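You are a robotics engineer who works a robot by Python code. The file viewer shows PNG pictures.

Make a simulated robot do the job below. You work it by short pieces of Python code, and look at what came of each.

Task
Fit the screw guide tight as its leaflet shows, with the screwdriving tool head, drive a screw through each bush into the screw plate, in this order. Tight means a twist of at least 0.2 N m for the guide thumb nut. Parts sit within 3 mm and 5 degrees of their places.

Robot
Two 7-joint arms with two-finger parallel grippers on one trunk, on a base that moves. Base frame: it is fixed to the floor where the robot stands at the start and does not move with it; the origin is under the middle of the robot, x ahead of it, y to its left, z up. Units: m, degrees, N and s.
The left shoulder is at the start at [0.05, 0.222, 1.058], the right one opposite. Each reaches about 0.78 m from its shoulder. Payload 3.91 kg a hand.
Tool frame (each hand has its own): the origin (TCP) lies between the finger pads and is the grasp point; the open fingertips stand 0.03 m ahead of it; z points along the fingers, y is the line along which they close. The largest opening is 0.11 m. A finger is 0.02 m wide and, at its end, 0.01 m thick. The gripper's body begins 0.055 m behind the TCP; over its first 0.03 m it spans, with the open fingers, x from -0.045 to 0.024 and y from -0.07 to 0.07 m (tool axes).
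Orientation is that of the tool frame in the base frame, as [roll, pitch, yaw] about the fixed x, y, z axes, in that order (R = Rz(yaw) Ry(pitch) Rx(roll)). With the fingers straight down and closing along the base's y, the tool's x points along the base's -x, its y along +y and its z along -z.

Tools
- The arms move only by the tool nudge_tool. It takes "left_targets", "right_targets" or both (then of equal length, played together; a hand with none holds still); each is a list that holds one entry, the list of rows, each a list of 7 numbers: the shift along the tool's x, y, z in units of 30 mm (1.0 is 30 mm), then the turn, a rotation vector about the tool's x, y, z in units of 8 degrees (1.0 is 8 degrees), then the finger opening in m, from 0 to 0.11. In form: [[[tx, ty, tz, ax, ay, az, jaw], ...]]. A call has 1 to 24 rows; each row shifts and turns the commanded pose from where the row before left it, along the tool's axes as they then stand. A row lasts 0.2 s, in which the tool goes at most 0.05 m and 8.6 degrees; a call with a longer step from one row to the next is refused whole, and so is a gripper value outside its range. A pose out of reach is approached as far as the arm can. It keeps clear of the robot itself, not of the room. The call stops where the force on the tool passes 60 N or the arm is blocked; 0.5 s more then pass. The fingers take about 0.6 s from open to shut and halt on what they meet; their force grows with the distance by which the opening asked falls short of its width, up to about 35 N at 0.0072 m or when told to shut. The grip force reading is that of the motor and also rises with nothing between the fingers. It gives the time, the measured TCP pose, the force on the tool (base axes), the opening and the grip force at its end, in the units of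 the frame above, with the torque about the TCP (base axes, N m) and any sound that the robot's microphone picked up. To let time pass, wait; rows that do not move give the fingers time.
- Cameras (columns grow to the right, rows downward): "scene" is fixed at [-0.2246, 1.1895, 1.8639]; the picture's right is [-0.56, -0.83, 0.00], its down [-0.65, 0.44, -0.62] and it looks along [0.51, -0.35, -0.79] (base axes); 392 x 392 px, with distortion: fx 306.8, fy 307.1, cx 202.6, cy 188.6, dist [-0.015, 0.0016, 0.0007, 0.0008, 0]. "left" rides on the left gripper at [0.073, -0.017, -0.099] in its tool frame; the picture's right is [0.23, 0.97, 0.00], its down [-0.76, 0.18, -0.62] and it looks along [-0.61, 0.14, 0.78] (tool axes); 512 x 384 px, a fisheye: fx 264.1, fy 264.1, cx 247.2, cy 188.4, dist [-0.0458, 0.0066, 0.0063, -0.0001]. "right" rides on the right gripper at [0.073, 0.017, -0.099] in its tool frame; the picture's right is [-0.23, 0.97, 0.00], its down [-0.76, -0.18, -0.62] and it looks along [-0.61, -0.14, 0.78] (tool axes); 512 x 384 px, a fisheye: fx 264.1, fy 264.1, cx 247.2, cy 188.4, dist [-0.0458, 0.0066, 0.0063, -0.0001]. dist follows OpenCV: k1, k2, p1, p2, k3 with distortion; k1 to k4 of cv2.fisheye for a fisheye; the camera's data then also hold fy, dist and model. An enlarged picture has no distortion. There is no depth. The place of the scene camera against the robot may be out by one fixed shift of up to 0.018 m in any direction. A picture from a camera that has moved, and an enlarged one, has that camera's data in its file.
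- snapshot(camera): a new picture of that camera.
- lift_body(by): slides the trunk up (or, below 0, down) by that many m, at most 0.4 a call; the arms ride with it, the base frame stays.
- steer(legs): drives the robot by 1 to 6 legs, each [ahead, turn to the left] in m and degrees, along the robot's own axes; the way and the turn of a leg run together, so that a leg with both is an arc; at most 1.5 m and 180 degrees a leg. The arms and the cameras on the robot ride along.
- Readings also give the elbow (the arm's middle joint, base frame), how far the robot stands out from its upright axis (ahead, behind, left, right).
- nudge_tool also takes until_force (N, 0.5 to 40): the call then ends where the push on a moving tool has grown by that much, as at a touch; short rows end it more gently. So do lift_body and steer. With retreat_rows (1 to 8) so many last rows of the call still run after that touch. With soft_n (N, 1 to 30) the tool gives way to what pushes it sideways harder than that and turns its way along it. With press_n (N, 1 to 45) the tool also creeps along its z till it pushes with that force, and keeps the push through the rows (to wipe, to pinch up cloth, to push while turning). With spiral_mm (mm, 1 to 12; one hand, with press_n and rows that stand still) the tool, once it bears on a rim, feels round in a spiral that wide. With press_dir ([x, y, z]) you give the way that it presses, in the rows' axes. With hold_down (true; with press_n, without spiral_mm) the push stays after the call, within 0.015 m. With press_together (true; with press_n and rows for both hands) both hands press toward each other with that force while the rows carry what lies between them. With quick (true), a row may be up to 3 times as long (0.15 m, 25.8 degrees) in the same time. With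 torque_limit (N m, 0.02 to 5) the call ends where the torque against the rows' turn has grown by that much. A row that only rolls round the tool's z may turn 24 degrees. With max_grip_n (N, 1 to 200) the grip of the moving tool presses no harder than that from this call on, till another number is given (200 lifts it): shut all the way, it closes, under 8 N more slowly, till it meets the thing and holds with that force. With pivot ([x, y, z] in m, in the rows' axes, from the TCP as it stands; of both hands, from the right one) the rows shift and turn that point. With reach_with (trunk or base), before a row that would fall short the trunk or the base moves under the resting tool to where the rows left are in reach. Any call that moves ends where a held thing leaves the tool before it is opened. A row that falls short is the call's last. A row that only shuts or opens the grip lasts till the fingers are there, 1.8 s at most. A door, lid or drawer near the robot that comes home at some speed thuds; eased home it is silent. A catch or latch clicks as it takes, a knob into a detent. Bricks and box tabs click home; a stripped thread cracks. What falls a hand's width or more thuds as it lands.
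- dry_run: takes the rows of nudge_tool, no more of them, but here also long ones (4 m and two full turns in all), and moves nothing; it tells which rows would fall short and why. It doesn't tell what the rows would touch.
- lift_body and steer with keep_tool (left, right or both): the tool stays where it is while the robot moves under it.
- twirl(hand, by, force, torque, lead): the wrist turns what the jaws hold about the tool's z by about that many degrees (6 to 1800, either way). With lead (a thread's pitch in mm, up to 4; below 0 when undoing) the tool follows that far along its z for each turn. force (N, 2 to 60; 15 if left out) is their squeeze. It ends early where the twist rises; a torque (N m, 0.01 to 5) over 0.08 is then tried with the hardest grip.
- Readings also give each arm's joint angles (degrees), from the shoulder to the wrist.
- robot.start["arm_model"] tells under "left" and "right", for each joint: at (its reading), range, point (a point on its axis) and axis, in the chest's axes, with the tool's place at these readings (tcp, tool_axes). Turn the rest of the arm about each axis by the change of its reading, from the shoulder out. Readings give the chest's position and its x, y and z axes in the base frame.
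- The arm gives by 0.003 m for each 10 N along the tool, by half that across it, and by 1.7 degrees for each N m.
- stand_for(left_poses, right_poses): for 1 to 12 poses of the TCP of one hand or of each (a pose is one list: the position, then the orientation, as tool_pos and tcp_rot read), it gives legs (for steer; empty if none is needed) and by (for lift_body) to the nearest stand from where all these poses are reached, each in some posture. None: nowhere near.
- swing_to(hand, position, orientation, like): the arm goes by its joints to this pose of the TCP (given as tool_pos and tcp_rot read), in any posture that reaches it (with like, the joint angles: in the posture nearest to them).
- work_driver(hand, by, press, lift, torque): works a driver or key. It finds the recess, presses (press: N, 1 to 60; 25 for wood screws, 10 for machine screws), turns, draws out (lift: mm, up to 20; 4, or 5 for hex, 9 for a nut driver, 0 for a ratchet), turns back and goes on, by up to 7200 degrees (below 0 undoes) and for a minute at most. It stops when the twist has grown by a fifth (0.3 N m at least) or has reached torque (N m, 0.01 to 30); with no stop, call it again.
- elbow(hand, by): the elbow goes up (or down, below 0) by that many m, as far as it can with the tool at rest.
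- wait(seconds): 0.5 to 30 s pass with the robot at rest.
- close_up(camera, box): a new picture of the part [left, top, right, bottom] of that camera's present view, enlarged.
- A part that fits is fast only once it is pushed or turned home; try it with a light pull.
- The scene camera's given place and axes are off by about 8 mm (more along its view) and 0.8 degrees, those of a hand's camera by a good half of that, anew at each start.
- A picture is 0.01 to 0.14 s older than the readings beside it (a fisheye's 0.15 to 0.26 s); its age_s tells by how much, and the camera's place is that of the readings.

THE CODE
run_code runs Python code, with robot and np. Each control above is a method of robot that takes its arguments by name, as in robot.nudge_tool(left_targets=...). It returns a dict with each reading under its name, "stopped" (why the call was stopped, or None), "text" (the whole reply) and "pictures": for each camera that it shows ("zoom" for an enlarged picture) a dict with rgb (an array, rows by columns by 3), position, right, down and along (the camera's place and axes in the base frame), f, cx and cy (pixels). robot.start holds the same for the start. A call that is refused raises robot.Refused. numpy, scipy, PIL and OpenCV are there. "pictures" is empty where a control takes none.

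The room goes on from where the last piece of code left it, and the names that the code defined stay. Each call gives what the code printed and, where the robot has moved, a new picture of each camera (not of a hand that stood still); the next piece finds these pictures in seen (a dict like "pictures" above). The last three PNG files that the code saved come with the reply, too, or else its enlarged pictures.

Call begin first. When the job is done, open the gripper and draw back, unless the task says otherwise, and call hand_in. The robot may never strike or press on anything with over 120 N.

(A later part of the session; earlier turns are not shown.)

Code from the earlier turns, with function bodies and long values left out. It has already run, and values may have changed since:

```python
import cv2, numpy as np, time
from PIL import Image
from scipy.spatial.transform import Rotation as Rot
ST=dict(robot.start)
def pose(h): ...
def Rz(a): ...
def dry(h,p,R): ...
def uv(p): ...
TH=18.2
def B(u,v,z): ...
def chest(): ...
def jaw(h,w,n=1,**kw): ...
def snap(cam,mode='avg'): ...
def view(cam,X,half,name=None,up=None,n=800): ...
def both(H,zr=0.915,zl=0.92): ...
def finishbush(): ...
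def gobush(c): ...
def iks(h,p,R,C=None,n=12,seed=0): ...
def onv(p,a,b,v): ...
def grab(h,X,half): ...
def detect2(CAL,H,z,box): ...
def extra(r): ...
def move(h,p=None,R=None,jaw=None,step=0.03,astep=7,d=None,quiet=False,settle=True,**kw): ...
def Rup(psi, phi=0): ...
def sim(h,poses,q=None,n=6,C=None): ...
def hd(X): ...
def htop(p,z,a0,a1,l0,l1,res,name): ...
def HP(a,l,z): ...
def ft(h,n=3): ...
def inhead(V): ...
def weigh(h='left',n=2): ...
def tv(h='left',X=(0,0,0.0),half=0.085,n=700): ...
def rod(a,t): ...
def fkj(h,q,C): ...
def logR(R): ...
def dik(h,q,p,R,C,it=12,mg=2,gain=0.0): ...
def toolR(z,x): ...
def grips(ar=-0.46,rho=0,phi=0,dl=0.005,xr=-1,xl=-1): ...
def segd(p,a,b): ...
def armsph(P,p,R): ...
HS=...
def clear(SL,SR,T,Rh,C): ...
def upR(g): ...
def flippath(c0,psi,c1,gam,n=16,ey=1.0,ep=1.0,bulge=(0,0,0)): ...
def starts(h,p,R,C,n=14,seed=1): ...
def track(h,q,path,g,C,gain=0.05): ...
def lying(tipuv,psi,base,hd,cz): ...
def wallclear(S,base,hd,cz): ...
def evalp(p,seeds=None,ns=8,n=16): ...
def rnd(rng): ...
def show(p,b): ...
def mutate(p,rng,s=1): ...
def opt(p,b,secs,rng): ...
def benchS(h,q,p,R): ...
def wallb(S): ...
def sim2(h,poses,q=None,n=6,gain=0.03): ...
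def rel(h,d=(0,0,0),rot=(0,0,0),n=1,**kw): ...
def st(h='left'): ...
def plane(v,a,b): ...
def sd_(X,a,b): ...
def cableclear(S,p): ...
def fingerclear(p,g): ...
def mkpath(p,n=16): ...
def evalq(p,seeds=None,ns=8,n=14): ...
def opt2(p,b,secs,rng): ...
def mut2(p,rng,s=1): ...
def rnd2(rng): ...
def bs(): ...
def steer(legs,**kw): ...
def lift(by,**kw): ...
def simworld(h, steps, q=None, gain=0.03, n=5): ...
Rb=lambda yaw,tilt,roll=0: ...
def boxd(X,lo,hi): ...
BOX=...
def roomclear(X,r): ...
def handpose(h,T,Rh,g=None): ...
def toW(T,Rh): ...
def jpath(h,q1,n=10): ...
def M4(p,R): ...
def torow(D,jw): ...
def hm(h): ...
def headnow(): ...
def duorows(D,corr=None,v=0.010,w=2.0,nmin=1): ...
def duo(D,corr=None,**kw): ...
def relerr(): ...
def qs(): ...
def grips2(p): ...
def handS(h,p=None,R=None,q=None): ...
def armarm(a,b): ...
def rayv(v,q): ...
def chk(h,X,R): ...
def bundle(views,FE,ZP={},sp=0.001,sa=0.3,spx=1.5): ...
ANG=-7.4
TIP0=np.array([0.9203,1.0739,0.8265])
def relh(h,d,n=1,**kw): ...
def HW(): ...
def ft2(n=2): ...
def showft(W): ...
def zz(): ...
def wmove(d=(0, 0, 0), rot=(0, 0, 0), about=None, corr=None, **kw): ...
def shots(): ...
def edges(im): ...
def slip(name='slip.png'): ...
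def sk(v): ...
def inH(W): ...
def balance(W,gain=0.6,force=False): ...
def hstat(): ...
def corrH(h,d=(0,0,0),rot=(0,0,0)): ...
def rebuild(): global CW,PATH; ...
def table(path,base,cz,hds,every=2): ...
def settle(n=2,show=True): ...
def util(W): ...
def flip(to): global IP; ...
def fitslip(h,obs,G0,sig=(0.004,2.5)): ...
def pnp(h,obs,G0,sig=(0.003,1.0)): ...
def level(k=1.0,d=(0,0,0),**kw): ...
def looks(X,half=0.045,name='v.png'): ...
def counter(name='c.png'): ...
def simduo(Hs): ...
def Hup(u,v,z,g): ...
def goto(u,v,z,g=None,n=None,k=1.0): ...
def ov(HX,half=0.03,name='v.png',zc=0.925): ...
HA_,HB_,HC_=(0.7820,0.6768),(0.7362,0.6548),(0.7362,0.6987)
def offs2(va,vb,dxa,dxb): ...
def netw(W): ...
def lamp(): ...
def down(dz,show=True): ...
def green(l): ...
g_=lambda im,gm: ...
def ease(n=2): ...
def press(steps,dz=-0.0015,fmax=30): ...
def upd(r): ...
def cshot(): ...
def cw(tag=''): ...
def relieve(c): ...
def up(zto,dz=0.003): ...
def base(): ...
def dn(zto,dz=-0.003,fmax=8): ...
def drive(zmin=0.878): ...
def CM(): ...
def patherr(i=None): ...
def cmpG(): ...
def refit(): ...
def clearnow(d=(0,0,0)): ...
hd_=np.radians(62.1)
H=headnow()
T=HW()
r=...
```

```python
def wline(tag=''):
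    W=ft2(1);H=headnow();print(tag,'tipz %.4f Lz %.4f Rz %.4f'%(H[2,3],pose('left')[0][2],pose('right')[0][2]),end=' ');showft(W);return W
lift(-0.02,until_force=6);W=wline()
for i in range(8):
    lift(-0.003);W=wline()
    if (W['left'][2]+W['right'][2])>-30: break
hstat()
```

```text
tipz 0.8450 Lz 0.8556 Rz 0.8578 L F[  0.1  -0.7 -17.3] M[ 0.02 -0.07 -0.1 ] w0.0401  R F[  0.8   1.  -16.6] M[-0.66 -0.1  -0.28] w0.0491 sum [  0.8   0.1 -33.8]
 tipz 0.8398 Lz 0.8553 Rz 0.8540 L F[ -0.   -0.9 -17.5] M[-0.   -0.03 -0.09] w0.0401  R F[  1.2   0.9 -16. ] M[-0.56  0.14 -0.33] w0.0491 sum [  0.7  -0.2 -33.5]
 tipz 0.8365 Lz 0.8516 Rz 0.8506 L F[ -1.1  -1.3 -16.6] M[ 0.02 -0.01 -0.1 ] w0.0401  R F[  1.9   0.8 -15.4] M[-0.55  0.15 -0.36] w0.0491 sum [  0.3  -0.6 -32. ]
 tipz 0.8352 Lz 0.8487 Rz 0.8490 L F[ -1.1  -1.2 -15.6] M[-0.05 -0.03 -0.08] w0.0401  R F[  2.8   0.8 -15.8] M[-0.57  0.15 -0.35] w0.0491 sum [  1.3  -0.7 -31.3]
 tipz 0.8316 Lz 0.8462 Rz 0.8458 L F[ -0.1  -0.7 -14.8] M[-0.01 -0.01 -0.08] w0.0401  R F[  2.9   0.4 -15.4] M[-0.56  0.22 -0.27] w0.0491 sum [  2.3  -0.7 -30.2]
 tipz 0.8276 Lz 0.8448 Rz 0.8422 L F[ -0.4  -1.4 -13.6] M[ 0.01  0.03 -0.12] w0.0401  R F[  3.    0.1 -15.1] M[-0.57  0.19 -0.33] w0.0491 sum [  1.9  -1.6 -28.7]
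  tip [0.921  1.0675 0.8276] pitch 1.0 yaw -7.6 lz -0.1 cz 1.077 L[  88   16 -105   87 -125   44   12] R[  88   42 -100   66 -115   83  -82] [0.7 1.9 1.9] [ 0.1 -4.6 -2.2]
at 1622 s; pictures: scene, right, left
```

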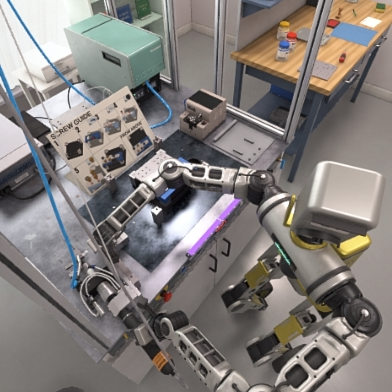

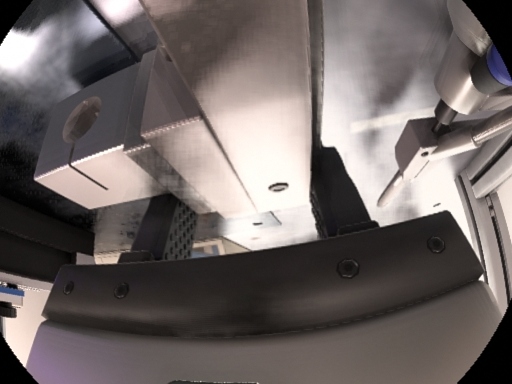

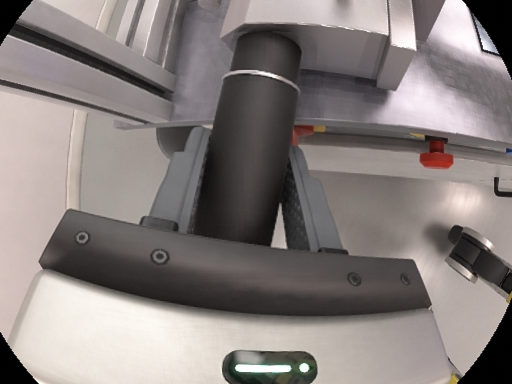

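```python
snap('scene');a=view('scene',B(0.72,1.04,0.95),0.2,None,n=900)['rgb'];b=view('scene',B(0.8,1.0,1.2),0.45,None,n=900)['rgb']
Image.fromarray(np.hstack([a,b])).save('v.png')
snap('right','tool');snap('left','tool')
Image.fromarray(np.hstack([cv2.resize(seen[c]['rgb'],None,fx=1.8,fy=1.8,interpolation=cv2.INTER_CUBIC) for c in('left','right')])).save('w.png')
```

```text
at 1622 s; pictures: v.png, w.png
```

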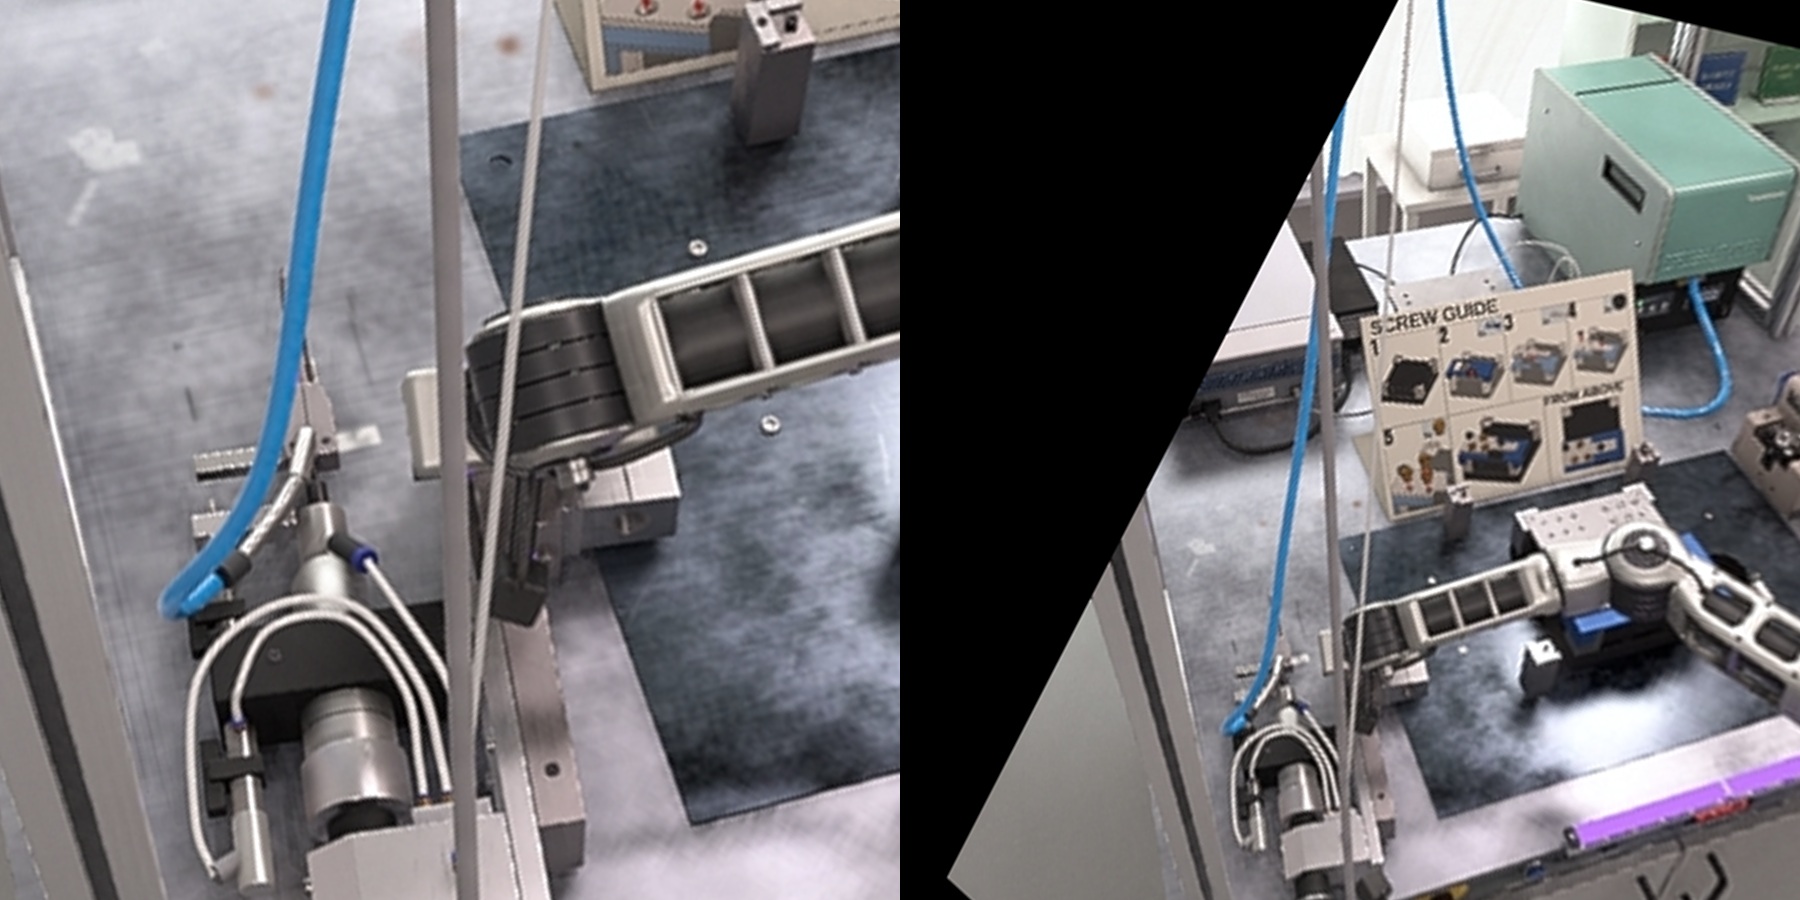

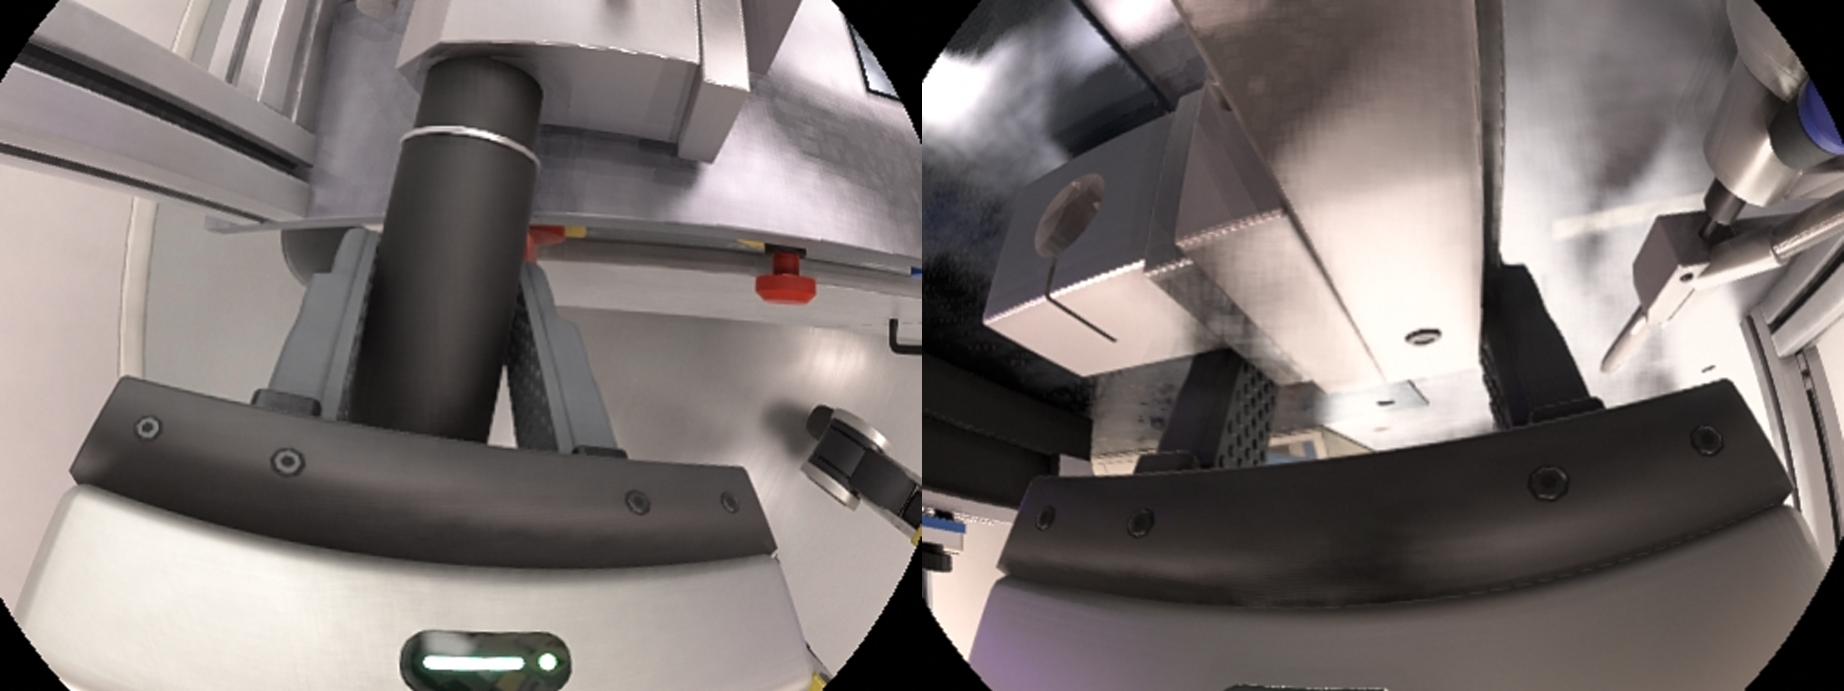

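```python
for i in range(8):
    lift(-0.002);W=wline()
    if max(W['left'][2],W['right'][2])>-3 or (W['left'][2]+W['right'][2])>-10: break
hstat()
```

```text
tipz 0.8269 Lz 0.8424 Rz 0.8410 L F[ -0.1  -1.1 -12.7] M[-0.02  0.05 -0.12] w0.0401  R F[  3.4   0.5 -14.8] M[-0.56  0.19 -0.33] w0.0491 sum [  2.8  -1.1 -27.6]
 tipz 0.8248 Lz 0.8404 Rz 0.8387 L F[  0.6  -1.5 -11.7] M[ 0.04 -0.05 -0.11] w0.0401  R F[  3.5   0.1 -14.5] M[-0.51  0.24 -0.31] w0.0491 sum [  3.5  -1.8 -26.3]
 tipz 0.8257 Lz 0.8388 Rz 0.8385 L F[ 1.7 -0.7 -9.6] M[ 0.23 -0.07  0.  ] w0.0401  R F[  2.7   0.8 -12.7] M[-0.39  0.13 -0.2 ] w0.0491 sum [  4.2  -0.3 -22.4]
 tipz 0.8258 Lz 0.8386 Rz 0.8385 L F[ 0.8 -0.1 -6.5] M[ 0.19 -0.11 -0.01] w0.0401  R F[ 3.6  1.2 -9.4] M[-0.48  0.15 -0.22] w0.0491 sum [  4.4   0.6 -15.9]
 tipz 0.8275 Lz 0.8361 Rz 0.8383 L F[ 2.7  0.1 -5.6] M[ 0.46 -0.07  0.03] w0.0401  R F[ 2.9 -0.3 -4.4] M[-0.24 -0.11 -0.19] w0.0491 sum [  5.5  -0.8 -10. ]
  tip [0.9204 1.0693 0.8275] pitch -0.0 yaw -7.1 lz 0.7 cz 1.066 L[  88   16 -104   88 -126   44   14] R[  89   42 -100   67 -116   83  -81] [ 1.  -0.7  1.5] [-0.1 -3.9 -1.9]
at 1628 s; pictures: scene, right, left
```

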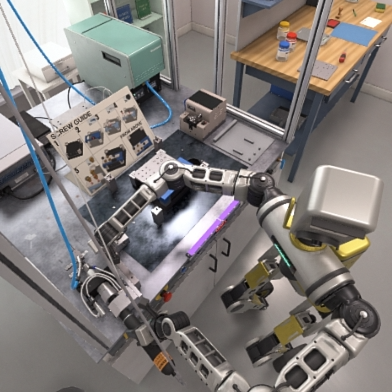

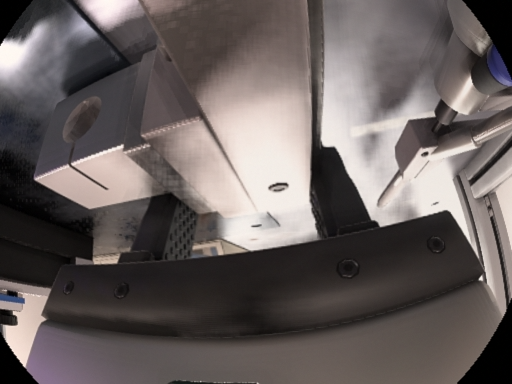

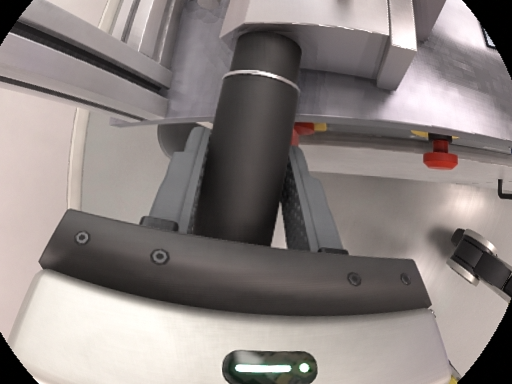

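```python
for i in range(3):
    lift(-0.0015);W=wline()
    if (W['left'][2]+W['right'][2])>-2.5: break
hstat()
HSET=headnow()
```

```text
tipz 0.8275 Lz 0.8360 Rz 0.8383 L F[ 0.2 -0.8 -3.7] M[ 0.43 -0.    0.03] w0.0401  R F[ 3.7  1.2 -3.3] M[-0.28 -0.11 -0.17] w0.0491 sum [ 4. -0. -7.]
 tipz 0.8276 Lz 0.8356 Rz 0.8383 L F[0.7 0.1 0.4] M[0.4  0.   0.02] w0.0401  R F[ 3.4 -0.1 -0.3] M[-0.33 -0.11 -0.19] w0.0491 sum [ 4.1 -0.6  0. ]
  tip [0.9204 1.0693 0.8276] pitch -0.1 yaw -7.1 lz 0.7 cz 1.067 L[  88   16 -104   88 -126   44   14] R[  88   42 -100   67 -116   83  -81] [ 1.  -0.7  1. ] [-0.1 -4.  -2. ]
at 1630 s; pictures: scene
```

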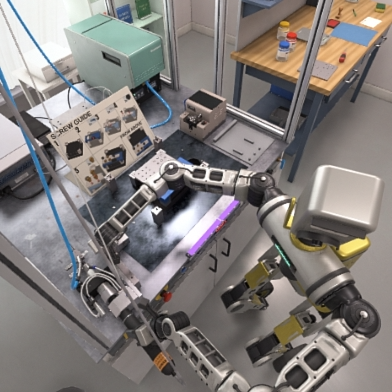

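```python
jaw('left',0.06,2);W=ft2(1);showft(W)
p,R=pose('left');print(uv(p),uv(R[:,2]))
r=move('left',p-0.075*R[:,2],step=0.01,until_force=5);showft(ft2(1));bs()
snap('scene');Image.fromarray(view('scene',B(0.45,1.05,1.0),0.4,None,n=1000)['rgb']).save('v.png')
```

```text
L F[ 0.  -0.2 -0.4] M[-0.03  0.02  0.05] w0.0602  R F[ 3.6  0.6 -1.1] M[-0.34 -0.1  -0.18] w0.0491 sum [ 3.7 -0.  -1.5]
[0.464  1.1228 0.835 ] [ 0.6041  0.2916 -0.7416]
left t 1636.7 uvz [0.4184 1.1014 0.8828] ypr [156.6  30.5 -30.7] F [ 0.1  0.1 -0.3] M [ 0.01 -0.01 -0.03] w 0.0602 gf 0.1 q [  93   25 -102  103 -124   51   16]
  miss 0.0078
L F[-0.   0.5  0.1] M[-0.    0.02 -0.  ] w0.0602  R F[ 4.1  0.2 -0.4] M[-0.31 -0.07 -0.2 ] w0.0491 sum [ 4.   0.6 -0.8]
base [0.1657 0.6568] hd 61.8 chest z 1.0667 elL [0.027 1.101 1.077] elR [0.657 0.715 1.057] L [0.419 1.101 0.883] R [0.783 0.987 0.838]
at 1637 s; pictures: scene, left, v.png
```

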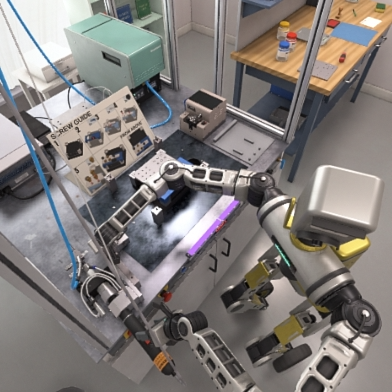

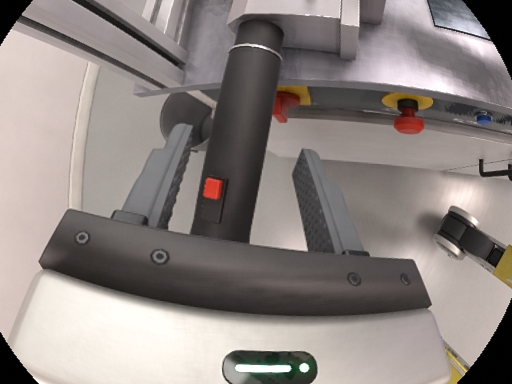

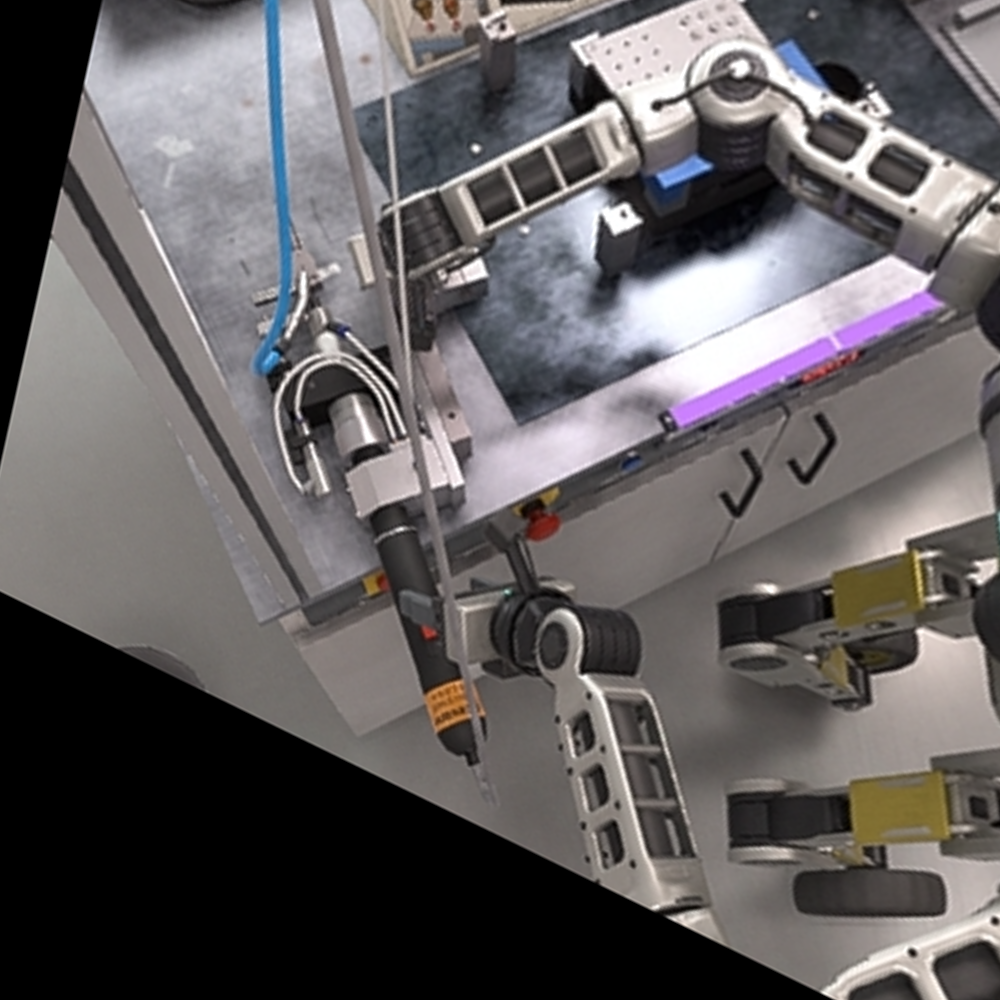

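```python
r=move('left',B(0.412,1.085,0.925),step=0.012,until_force=5)
if not r['stopped']: r=move('left',B(0.41,1.02,0.95),step=0.015,until_force=5)
if not r['stopped']: r=move('left',B(0.362,0.928,0.971),step=0.02,until_force=5)
showft(ft2(1));bs()
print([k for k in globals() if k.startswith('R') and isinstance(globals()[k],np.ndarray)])
```

```text
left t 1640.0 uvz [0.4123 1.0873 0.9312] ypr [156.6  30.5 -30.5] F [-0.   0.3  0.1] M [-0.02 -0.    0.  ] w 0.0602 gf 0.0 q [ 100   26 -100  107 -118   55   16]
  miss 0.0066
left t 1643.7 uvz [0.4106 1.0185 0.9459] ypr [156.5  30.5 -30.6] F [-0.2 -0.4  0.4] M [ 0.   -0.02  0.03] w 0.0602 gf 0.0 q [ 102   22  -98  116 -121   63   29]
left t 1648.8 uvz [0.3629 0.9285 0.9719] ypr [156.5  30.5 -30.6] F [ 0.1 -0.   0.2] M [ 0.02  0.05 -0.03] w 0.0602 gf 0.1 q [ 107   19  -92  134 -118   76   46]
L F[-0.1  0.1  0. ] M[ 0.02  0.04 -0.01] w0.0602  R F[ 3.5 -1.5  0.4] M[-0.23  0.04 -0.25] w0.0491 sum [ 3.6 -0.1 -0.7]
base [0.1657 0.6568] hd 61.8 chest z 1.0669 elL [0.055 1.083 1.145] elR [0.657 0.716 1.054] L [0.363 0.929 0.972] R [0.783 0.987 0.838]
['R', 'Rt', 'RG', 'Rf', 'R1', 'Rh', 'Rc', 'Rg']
at 1649 s; pictures: scene, left
```

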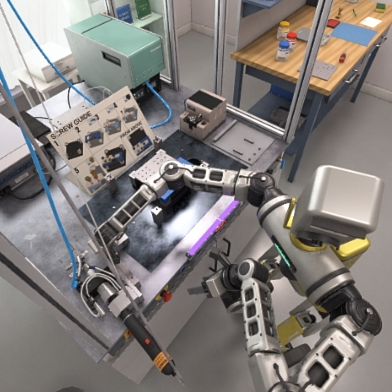

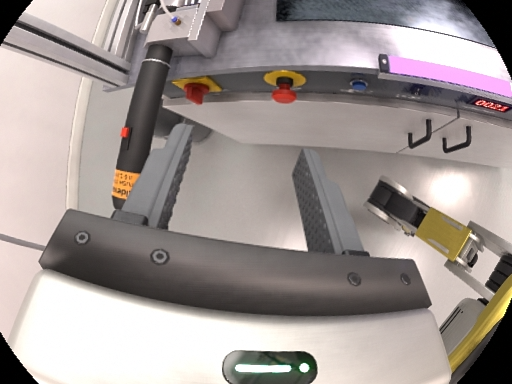

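```python
jaw('right',0.066,2);showft(ft2(1))
r=relh('right',(0.004,0,0.0),until_force=5);showft(ft2(1))
p,R=pose('right');print(uv(p))
r=move('right',d=(0.004,0,0.03),step=0.008,until_force=5)
if not r['stopped']: r=move('right',d=(0,-0.005,0.05),step=0.012,until_force=5)
showft(ft2(1));bs()
snap('scene');Image.fromarray(view('scene',B(0.65,1.05,0.9),0.3,None,n=1000)['rgb']).save('v.png')
```

```text
L F[-0.1 -0.   0.2] M[-0.02  0.02  0.02] w0.0602  R F[-0.   0.2 -0.1] M[-0.01 -0.02  0.02] w0.0658 sum [-0.2  0.1  0.2]
   >> 1653.2 ["stopped in row 1 (right hand): the force on the tool changed by as much as was asked; the commanded pose now lies on the row's line, as far along as the tool got"]
NOTE ["stopped in row 1 (right hand): the force on the tool changed by as much as was asked; the commanded pose now lies on the row's line, as far along as the tool got"]
L F[-0.1 -0.  -0.3] M[-0.04  0.05 -0.02] w0.0602  R F[-0.8  0.3  1. ] M[-0.05  0.04 -0.02] w0.0658 sum [-0.6 -0.   1. ]
[0.7866 0.9852 0.8338]
right t 1655.9 uvz [0.7919 0.9859 0.8591] ypr [ -6.9 -28.   -0.7] F [ 0.2 -0.2  0.1] M [-0.02  0.01 -0.02] w 0.0658 gf 0.0 q [  90   42  -99   65 -114   84  -85]
right t 1658.8 uvz [0.788  0.982  0.9096] ypr [ -6.9 -28.1  -0.6] F [ 0.2  0.1 -0.4] M [-0.03  0.02  0.01] w 0.0658 gf 0.1 q [  96   43  -98   67 -113   90  -87]
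L F[ 0.1  0.1 -0.1] M[-0.02  0.01 -0.  ] w0.0602  R F[-0.1 -0.2  0.2] M[-0.01 -0.01 -0.01] w0.0658 sum [ 0.  -0.1  0.1]
base [0.1657 0.6568] hd 61.8 chest z 1.0669 elL [0.055 1.085 1.149] elR [0.658 0.71  1.086] L [0.363 0.928 0.971] R [0.788 0.982 0.909]
at 1659 s; pictures: scene, right, v.png
```

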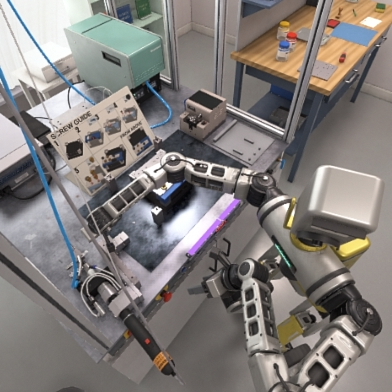

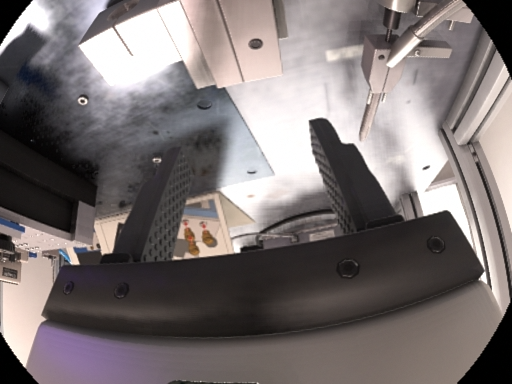

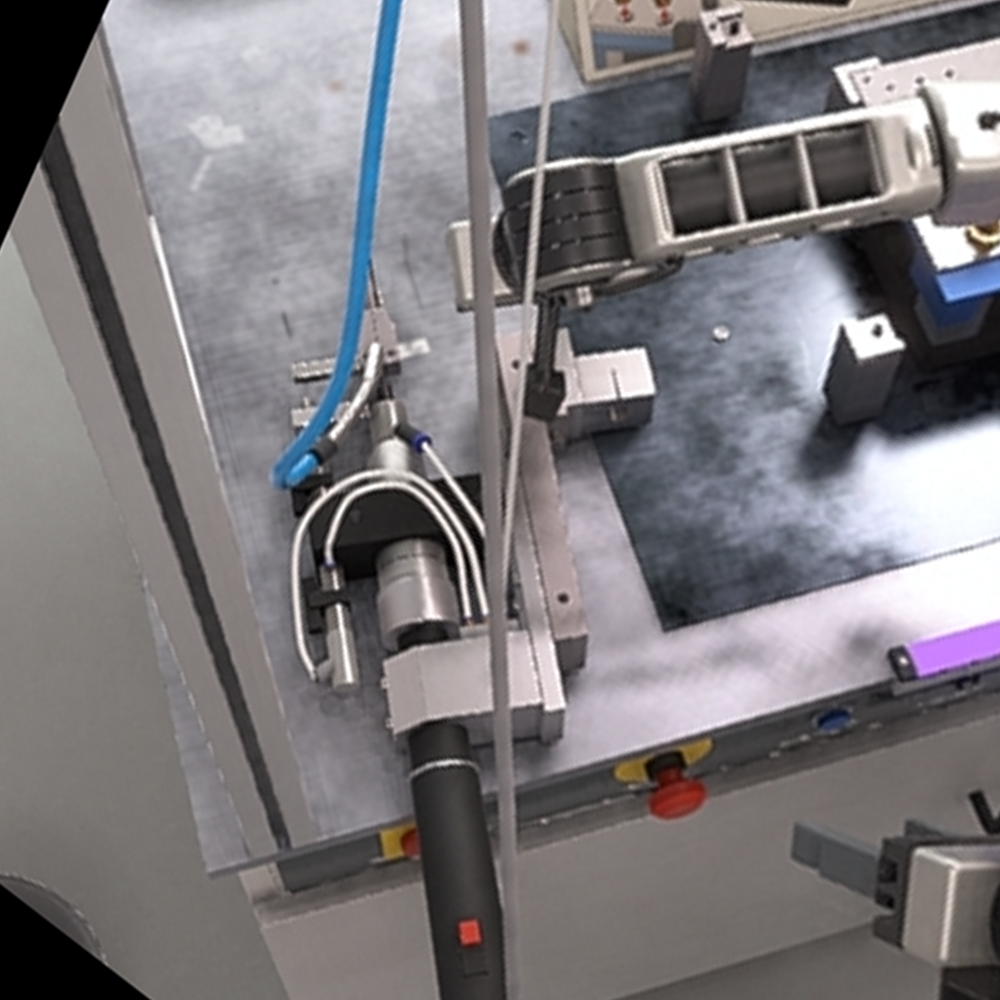

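```python
p,R=pose('right');RD=Rz(TH)@Rb(-7.4,0);print((Rz(-TH)@RD).round(2))
off=RD@np.array([0.073,0.017,-0.099])
tg=lambda X,z=1.0:np.array([*(B(X[0],X[1],0)-off)[:2],z])
print([uv(tg(X)) for X in(HA_,HB_,HC_)])
sim2('right',[(B(0.785,0.92,0.94),R),(B(0.80,0.82,1.0),RD),(tg(HC_),RD),(tg(HB_),RD),(tg(HA_),RD)])
for X in(B(0.80,0.82,1.0),tg(HC_),tg(HB_),tg(HA_)):print(chk('right',X,RD))
```

```text
[[-0.99  0.13  0.  ]
 [ 0.13  0.99  0.  ]
 [ 0.    0.   -1.  ]]
[array([0.8522, 0.6505, 1.    ]), array([0.8064, 0.6285, 1.    ]), array([0.8064, 0.6724, 1.    ])]
[ 100.   56.  -98.   84. -112.   95.  -85.] elbow [0.675 0.645 1.097] wall 0.138 err 0.0002
[ 107.   69.  -90.   75.  -88.  107. -105.] elbow [0.678 0.573 1.104] wall 0.208 err 0.0000
[  78.   93.  -55.   88.  -90.  113. -115.] elbow [0.648 0.459 1.078] wall 0.320 err 0.0001
[  76.  100.  -56.   90.  -87.  111. -120.] elbow [0.628 0.427 1.086] wall 0.451 err 0.0001
[  47.   90.  -23.   76.  -96.  113. -126.] elbow [0.653 0.47  1.076] wall 0.465 err 0.0036
(np.float64(0.203), np.float64(0.295), np.float64(0.0), array([ 106.,   69.,  -88.,   75.,  -89.,  108., -105.]))
(np.float64(0.234), np.float64(0.443), np.float64(0.0001), array([  72.,   93.,  -50.,   88.,  -90.,  113., -115.]))
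(np.float64(0.241), np.float64(0.487), np.float64(0.0002), array([  70.,  101.,  -51.,   90.,  -86.,  109., -120.]))
(np.float64(0.231), np.float64(0.465), np.float64(0.0004), array([  15.,   95.,    3.,   75.,  -90.,  109., -126.]))
at 1659 s; pictures: none, as the robot has not moved
```

```python
RD=Rz(TH)@Rb(-7.4,-22);off=RD@np.array([0.073,0.017,-0.099]);print(uv(off),uv(RD[:,2]))
tg=lambda X,z=1.01:np.array([*(B(X[0],X[1],0)-off)[:2],z])
q=sim2('right',[(B(0.785,0.92,0.94),R),(B(0.80,0.82,1.01),RD),(tg(HC_),RD),(tg(HB_),RD),(tg(HA_),RD)])
r=move('right',B(0.785,0.92,0.94),step=0.015,until_force=5)
if not r['stopped']: r=move('right',B(0.795,0.86,1.01),RD,step=0.02,until_force=5)
if not r['stopped']: r=move('right',tg(HC_),RD,step=0.025,until_force=5)
bs()
def lookb(X):
    snap('right','tool');return view('right',B(X[0],X[1],0.90),0.016,None,up=B(1,0,0),n=600)['rgb']
IM=[lookb(HC_)];Image.fromarray(np.hstack(IM)).save('v.png')
```

```text
[-0.0282  0.0208  0.1191] [-0.3715  0.0482 -0.9272]
[ 100.   56.  -98.   84. -112.   95.  -85.] elbow [0.675 0.645 1.097] wall 0.138 err 0.0002
[ 115.   61. -107.   50.  -64.  112. -117.] elbow [0.674 0.607 1.128] wall 0.208 err 0.0002
[ 168.   91. -145.   87.  -72.  113. -106.] elbow [0.653 0.47  1.069] wall 0.323 err 0.0655
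[ 166.   91. -145.   81.  -74.  113. -112.] elbow [0.654 0.471 1.071] wall 0.449 err 0.0978
[ 168.   78. -145.   64.  -64.  113. -127.] elbow [0.652 0.487 1.134] wall 0.463 err 0.1503
right t 1663.0 uvz [0.7848 0.9187 0.9392] ypr [ -6.9 -28.1  -0.6] F [0.2 0.1 0.1] M [-0.01  0.03 -0.02] w 0.0658 gf 0.1 q [ 100   56  -97   84 -113   95  -85]
right t 1667.7 uvz [0.7968 0.8611 1.0106] ypr [-7.2 22.1  0.2] F [-0.3 -0.2 -0.1] M [ 0.04 -0.03  0.  ] w 0.0658 gf 0.1 q [ 103   54  -86   43  -75  116 -115]
   >> 1674.5 ['right hand out of reach, approached as far as the arm can: row 8 (row 8: joint 3, 6 at its end (1 is at the shoulder); short by 0.024 m and 0.0 degrees)']
NOTE ['right hand out of reach, approached as far as the arm can: row 8 (row 8: joint 3, 6 at its end (1 is at the shoulder); short by 0.024 m and 0.0 degrees)'] F [ 0.5 -0.6 -0.2] pos [0.7695 0.7018 1.0088]
right t 1675.0 uvz [0.7696 0.7019 1.0088] ypr [-7.4 21.7 -0.2] F [-0.3 -0.2  0.3] M [-0.01  0.03 -0.01] w 0.0658 gf 0.1 q [ 155   85 -140   78  -67  116 -112]
  miss 0.0246
base [0.1657 0.6568] hd 61.8 chest z 1.0735 elL [0.054 1.085 1.152] elR [0.659 0.484 1.106] L [0.36  0.927 0.971] R [0.77  0.702 1.009]
at 1675 s; pictures: scene, right, v.png
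```

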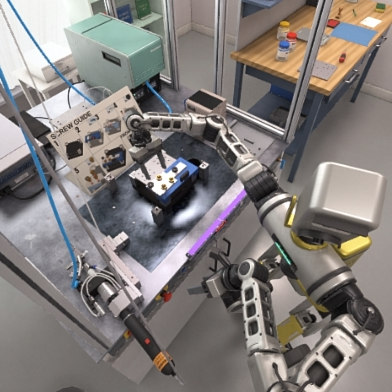

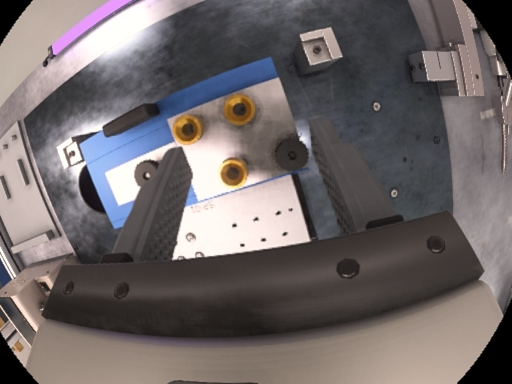

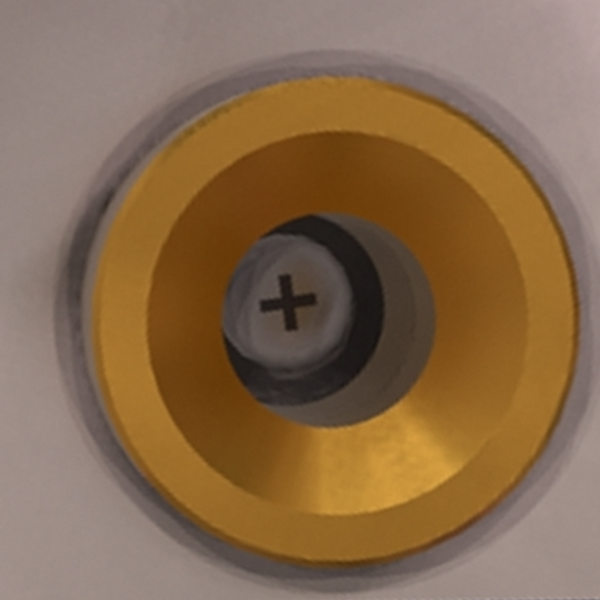

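```python
for tl in(0,10,20):
    RD=Rz(TH)@Rb(-7.4,tl);off=RD@np.array([0.073,0.017,-0.099]);print(tl,uv(off),uv(RD[:,2]))
    q=sim2('right',[(tg(HC_,1.0),RD),(tg(HB_,1.0),RD),(tg(HA_,1.0),RD)])
a=lookb(HA_);b=lookb(HB_);Image.fromarray(np.hstack([a,b])).save('v.png')
```

```text
0 [-0.0702  0.0263  0.099 ] [ 0.  0. -1.]
[ 168.   91. -145.   86.  -92.  113. -115.] elbow [0.655 0.472 1.077] wall 0.421 err 0.0750
[ 168.   91. -145.   80.  -95.  113. -122.] elbow [0.655 0.471 1.075] wall 0.451 err 0.0504
[ 161.   90. -137.   76.  -96.  113. -126.] elbow [0.655 0.472 1.079] wall 0.465 err 0.0426
10 [-0.0862  0.0283  0.0848] [ 0.1722 -0.0224 -0.9848]
[ 100.   95.  -77.   94.  -99.  109. -115.] elbow [0.645 0.451 1.077] wall 0.421 err 0.0670
[  99.  101.  -76.   96.  -99.  109. -120.] elbow [0.627 0.422 1.072] wall 0.451 err 0.0001
[  98.   93.  -75.   82. -103.  107. -125.] elbow [0.65  0.46  1.079] wall 0.465 err 0.0002
20 [-0.0994  0.0301  0.0681] [ 0.3392 -0.0441 -0.9397]
[ 154.   98. -126.  100. -114.  111. -116.] elbow [0.645 0.455 1.043] wall 0.421 err 0.0591
[ 142.  104. -110.  101. -116.  113. -123.] elbow [0.63  0.433 1.026] wall 0.451 err 0.0003
[ 137.   96. -112.   88. -113.  104. -125.] elbow [0.646 0.454 1.061] wall 0.465 err 0.0002
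at 1675 s; pictures: v.png
```

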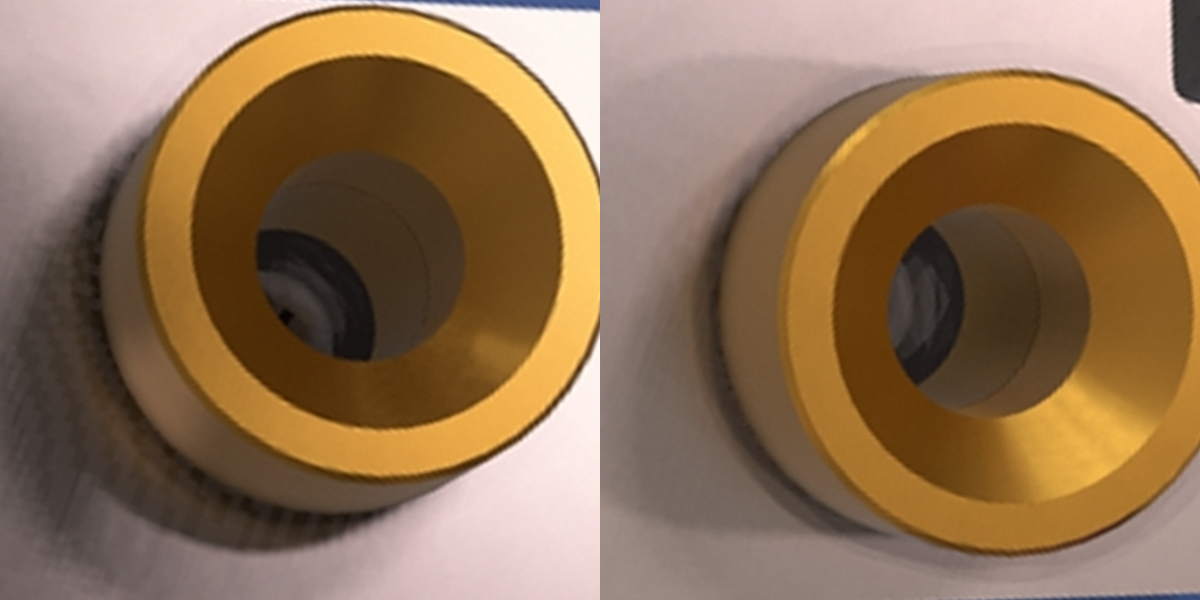

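```python
snap('right','tool');V1={k:view('right',B(X[0],X[1],0.90),0.016,None,up=B(1,0,0),n=600) for k,X in(('A',HA_),('B',HB_),('C',HC_))}
V1['P']=view('right',B(0.85,0.62,0.895),0.06,None,up=B(1,0,0),n=900)
Image.fromarray(V1['P']['rgb']).save('p1.png')
RD=Rz(TH)@Rb(-7.4,12);off=RD@np.array([0.073,0.017,-0.099])
print(dry('right',B(0.80,0.74,1.0),RD))
print(dry('right',tg(HB_,1.0),RD))
```

```text
every row is in reach
right hand would fall short: row 1, 2, 3, 4, 5 (row 1: joint 3, 6 at its end (1 is at the shoulder); short by 0.011 m and 3.0 degrees; another posture of the arm reaches the last pose; with reach_with the robot looks for a place from which the rows are in reach)
at 1675 s; pictures: scene, p1.png
```

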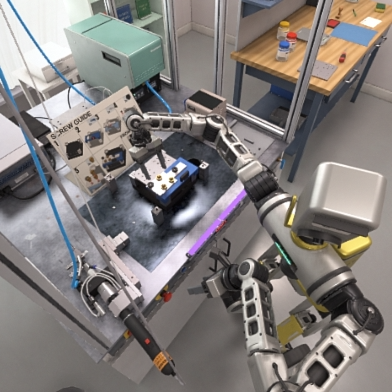

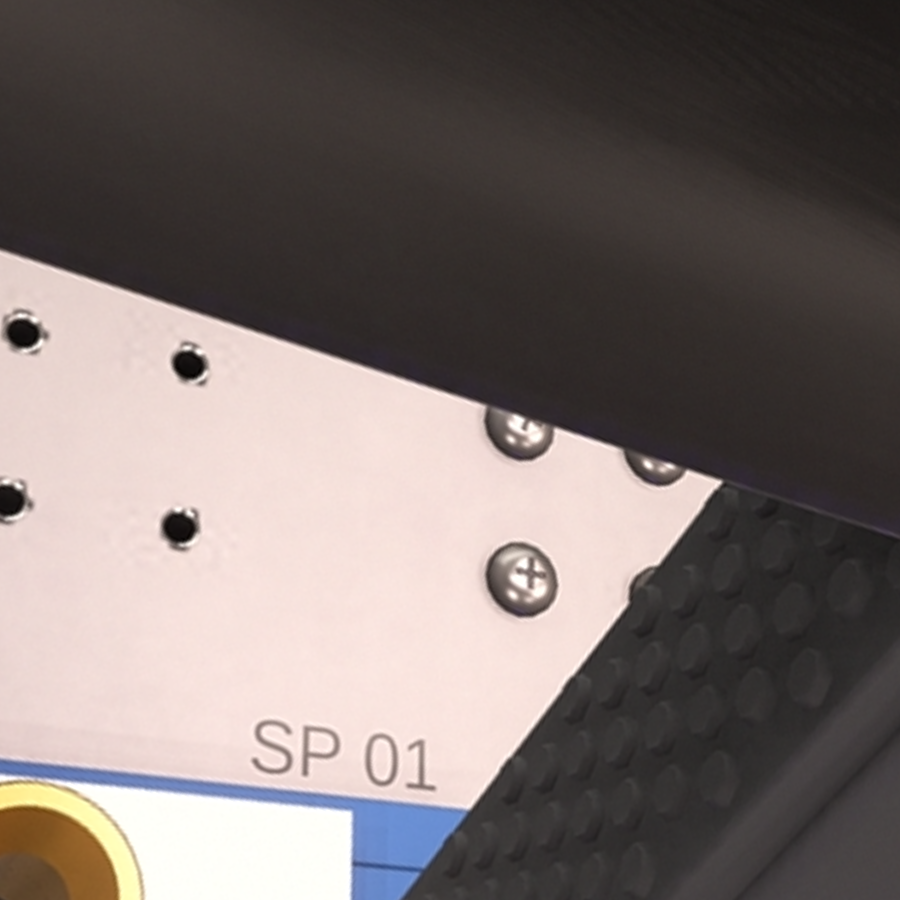

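```python
r=move('right',B(0.805,0.75,1.0),RD,step=0.02,until_force=5);bs()
VV={}
def multi(tag):
    snap('right','tool');VV[tag]={k:view('right',B(X[0],X[1],0.90),0.016,None,up=B(1,0,0),n=600) for k,X in(('A',HA_),('B',HB_),('C',HC_))}
    VV[tag]['P']=view('right',B(0.834,0.61,0.895),0.016,None,up=B(1,0,0),n=600)
for k,X in(('C',HC_),('B',HB_),('A',HA_)):
    t=dry('right',tg(X,1.0),RD);print(t[:200])
    if 'every row' not in t: break
    r=move('right',tg(X,1.0),RD,step=0.02,until_force=5);multi(k)
    if r['stopped']: break
bs()
Image.fromarray(np.vstack([np.hstack([VV[t][k]['rgb'] for k in 'ABCP']) for t in VV])).resize((1800,450*len(VV))).save('v.png')
```

```text
right t 1678.4 uvz [0.8052 0.7513 1.0027] ypr [ -7.5 -11.7   0.2] F [-0.  -0.2 -0.2] M [-0.    0.02  0.01] w 0.0658 gf 0.0 q [ 141   82 -125   94  -95  102 -103]
base [0.1657 0.6568] hd 61.8 chest z 1.0758 elL [0.053 1.086 1.151] elR [0.663 0.499 1.113] L [0.36  0.927 0.971] R [0.805 0.751 1.003]
every row is in reach
right t 1682.8 uvz [0.8248 0.6687 1.0003] ypr [ -7.5 -12.   -0.1] F [0.1 0.  0.2] M [-0.    0.02 -0.01] w 0.0658 gf 0.0 q [ 144   96 -118   95 -105  112 -115]
Traceback (most recent call last):
  File "code270", line 9, in <module>
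    r=move('right',tg(X,1.0),RD,step=0.02,until_force=5);multi(k)
                                                         ~~~~~^^^
  File "code270", line 4, in multi
    snap('right','tool');VV[tag]={k:view('right',B(X[0],X[1],0.90),0.016,None,up=B(1,0,0),n=600) for k,X in(('A',HA_),('B',HB_),('C',HC_))}
                                    ~~~~^^^^^^^^^^^^^^^^^^^^^^^^^^^^^^^^^^^^^^^^^^^^^^^^^^^^^^^^
  File "code32", line 22, in view
    z=zbox(cam,[max(0,c[:,0].min()),max(0,c[:,1].min()),min(W,c[:,0].max()+1),min(H,c[:,1].max()+1)])
  File "code32", line 11, in zbox
    z=robot.close_up(camera=cam,box=[int(b) for b in box])['pictures']['zoom'];p=PICS[cam]
      ~~~~~~~~~~~~~~^^^^^^^^^^^^^^^^^^^^^^^^^^^^^^^^^^^^^^
Refused: -17 is not a number from 0 to 384
at 1683 s; pictures: scene, right, 2589_zoom.png, 2590_zoom.png
```

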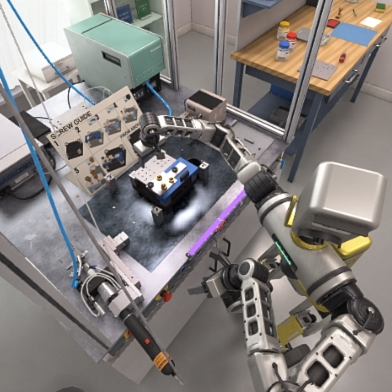

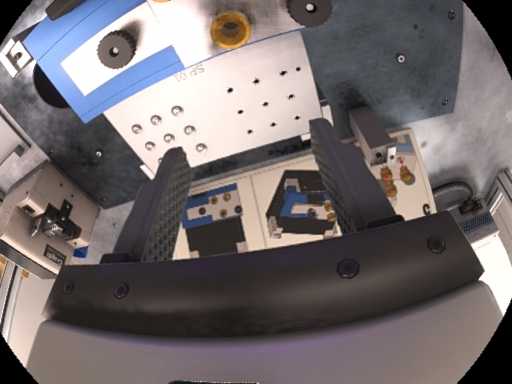

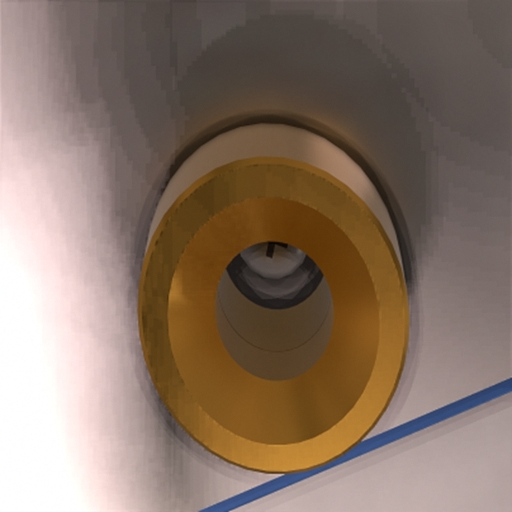

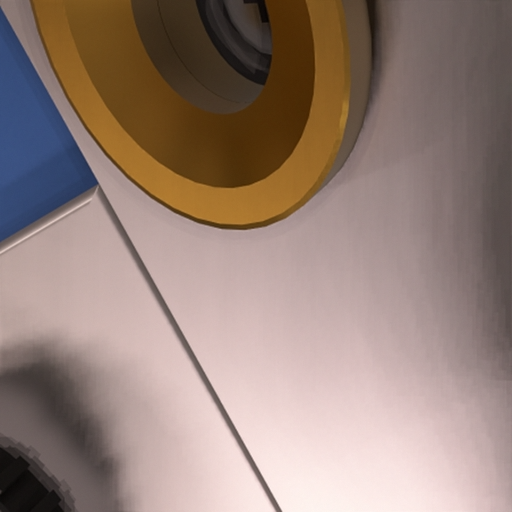

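```python
lift(0.10,until_force=6)
RD=Rz(TH)@Rb(-7.4,-10);off=RD@np.array([0.073,0.017,-0.099])
def multi(tag):
    snap('right','tool');VV[tag]={}
    for k,X in(('A',HA_),('B',HB_),('C',HC_),('P',(0.834,0.61))):
        try: VV[tag][k]=view('right',B(X[0],X[1],0.905),0.016,None,up=B(1,0,0),n=600)
        except Exception as e: VV[tag][k]={'rgb':np.zeros((600,600,3),np.uint8)}
VV={}
for k,X in(('C',HC_),('B',HB_),('A',HA_)):
    t=dry('right',tg(X,1.0),RD);print(t[:200])
    if 'every row' not in t: break
    r=move('right',tg(X,1.0),RD,step=0.02,until_force=5);multi(k)
    if r['stopped']: break
bs()
if VV: Image.fromarray(np.vstack([np.hstack([VV[t][k]['rgb'] for k in 'ABCP']) for t in VV])).resize((1800,450*len(VV))).save('v.png')
```

```text
every row is in reach
right t 1694.7 uvz [0.7901 0.6765 1.0013] ypr [-7.6  9.8 -0.1] F [ 0.1 -0.2  0.2] M [0.01 0.03 0.  ] w 0.0658 gf 0.0 q [ 132   97 -125   89  -86  102 -116]
every row is in reach
right t 1697.4 uvz [0.7896 0.6322 0.9981] ypr [-7.6  9.8 -0.1] F [-0.2 -0.2  0. ] M [-0.03 -0.01  0.  ] w 0.0658 gf 0.1 q [ 126  104 -115   91  -90  106 -120]
every row is in reach
right t 1700.4 uvz [0.8315 0.6528 1.0008] ypr [-7.1 10.   0.2] F [-0.4  0.5  0.1] M [-0.   -0.01 -0.04] w 0.0658 gf 0.0 q [ 124   94 -119   77  -85  100 -127]
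base [0.1657 0.6568] hd 61.8 chest z 1.1741 elL [0.056 1.085 1.249] elR [0.647 0.458 1.166] L [0.361 0.929 1.071] R [0.831 0.653 1.001]
at 1700 s; pictures: scene, right, left, v.png
```

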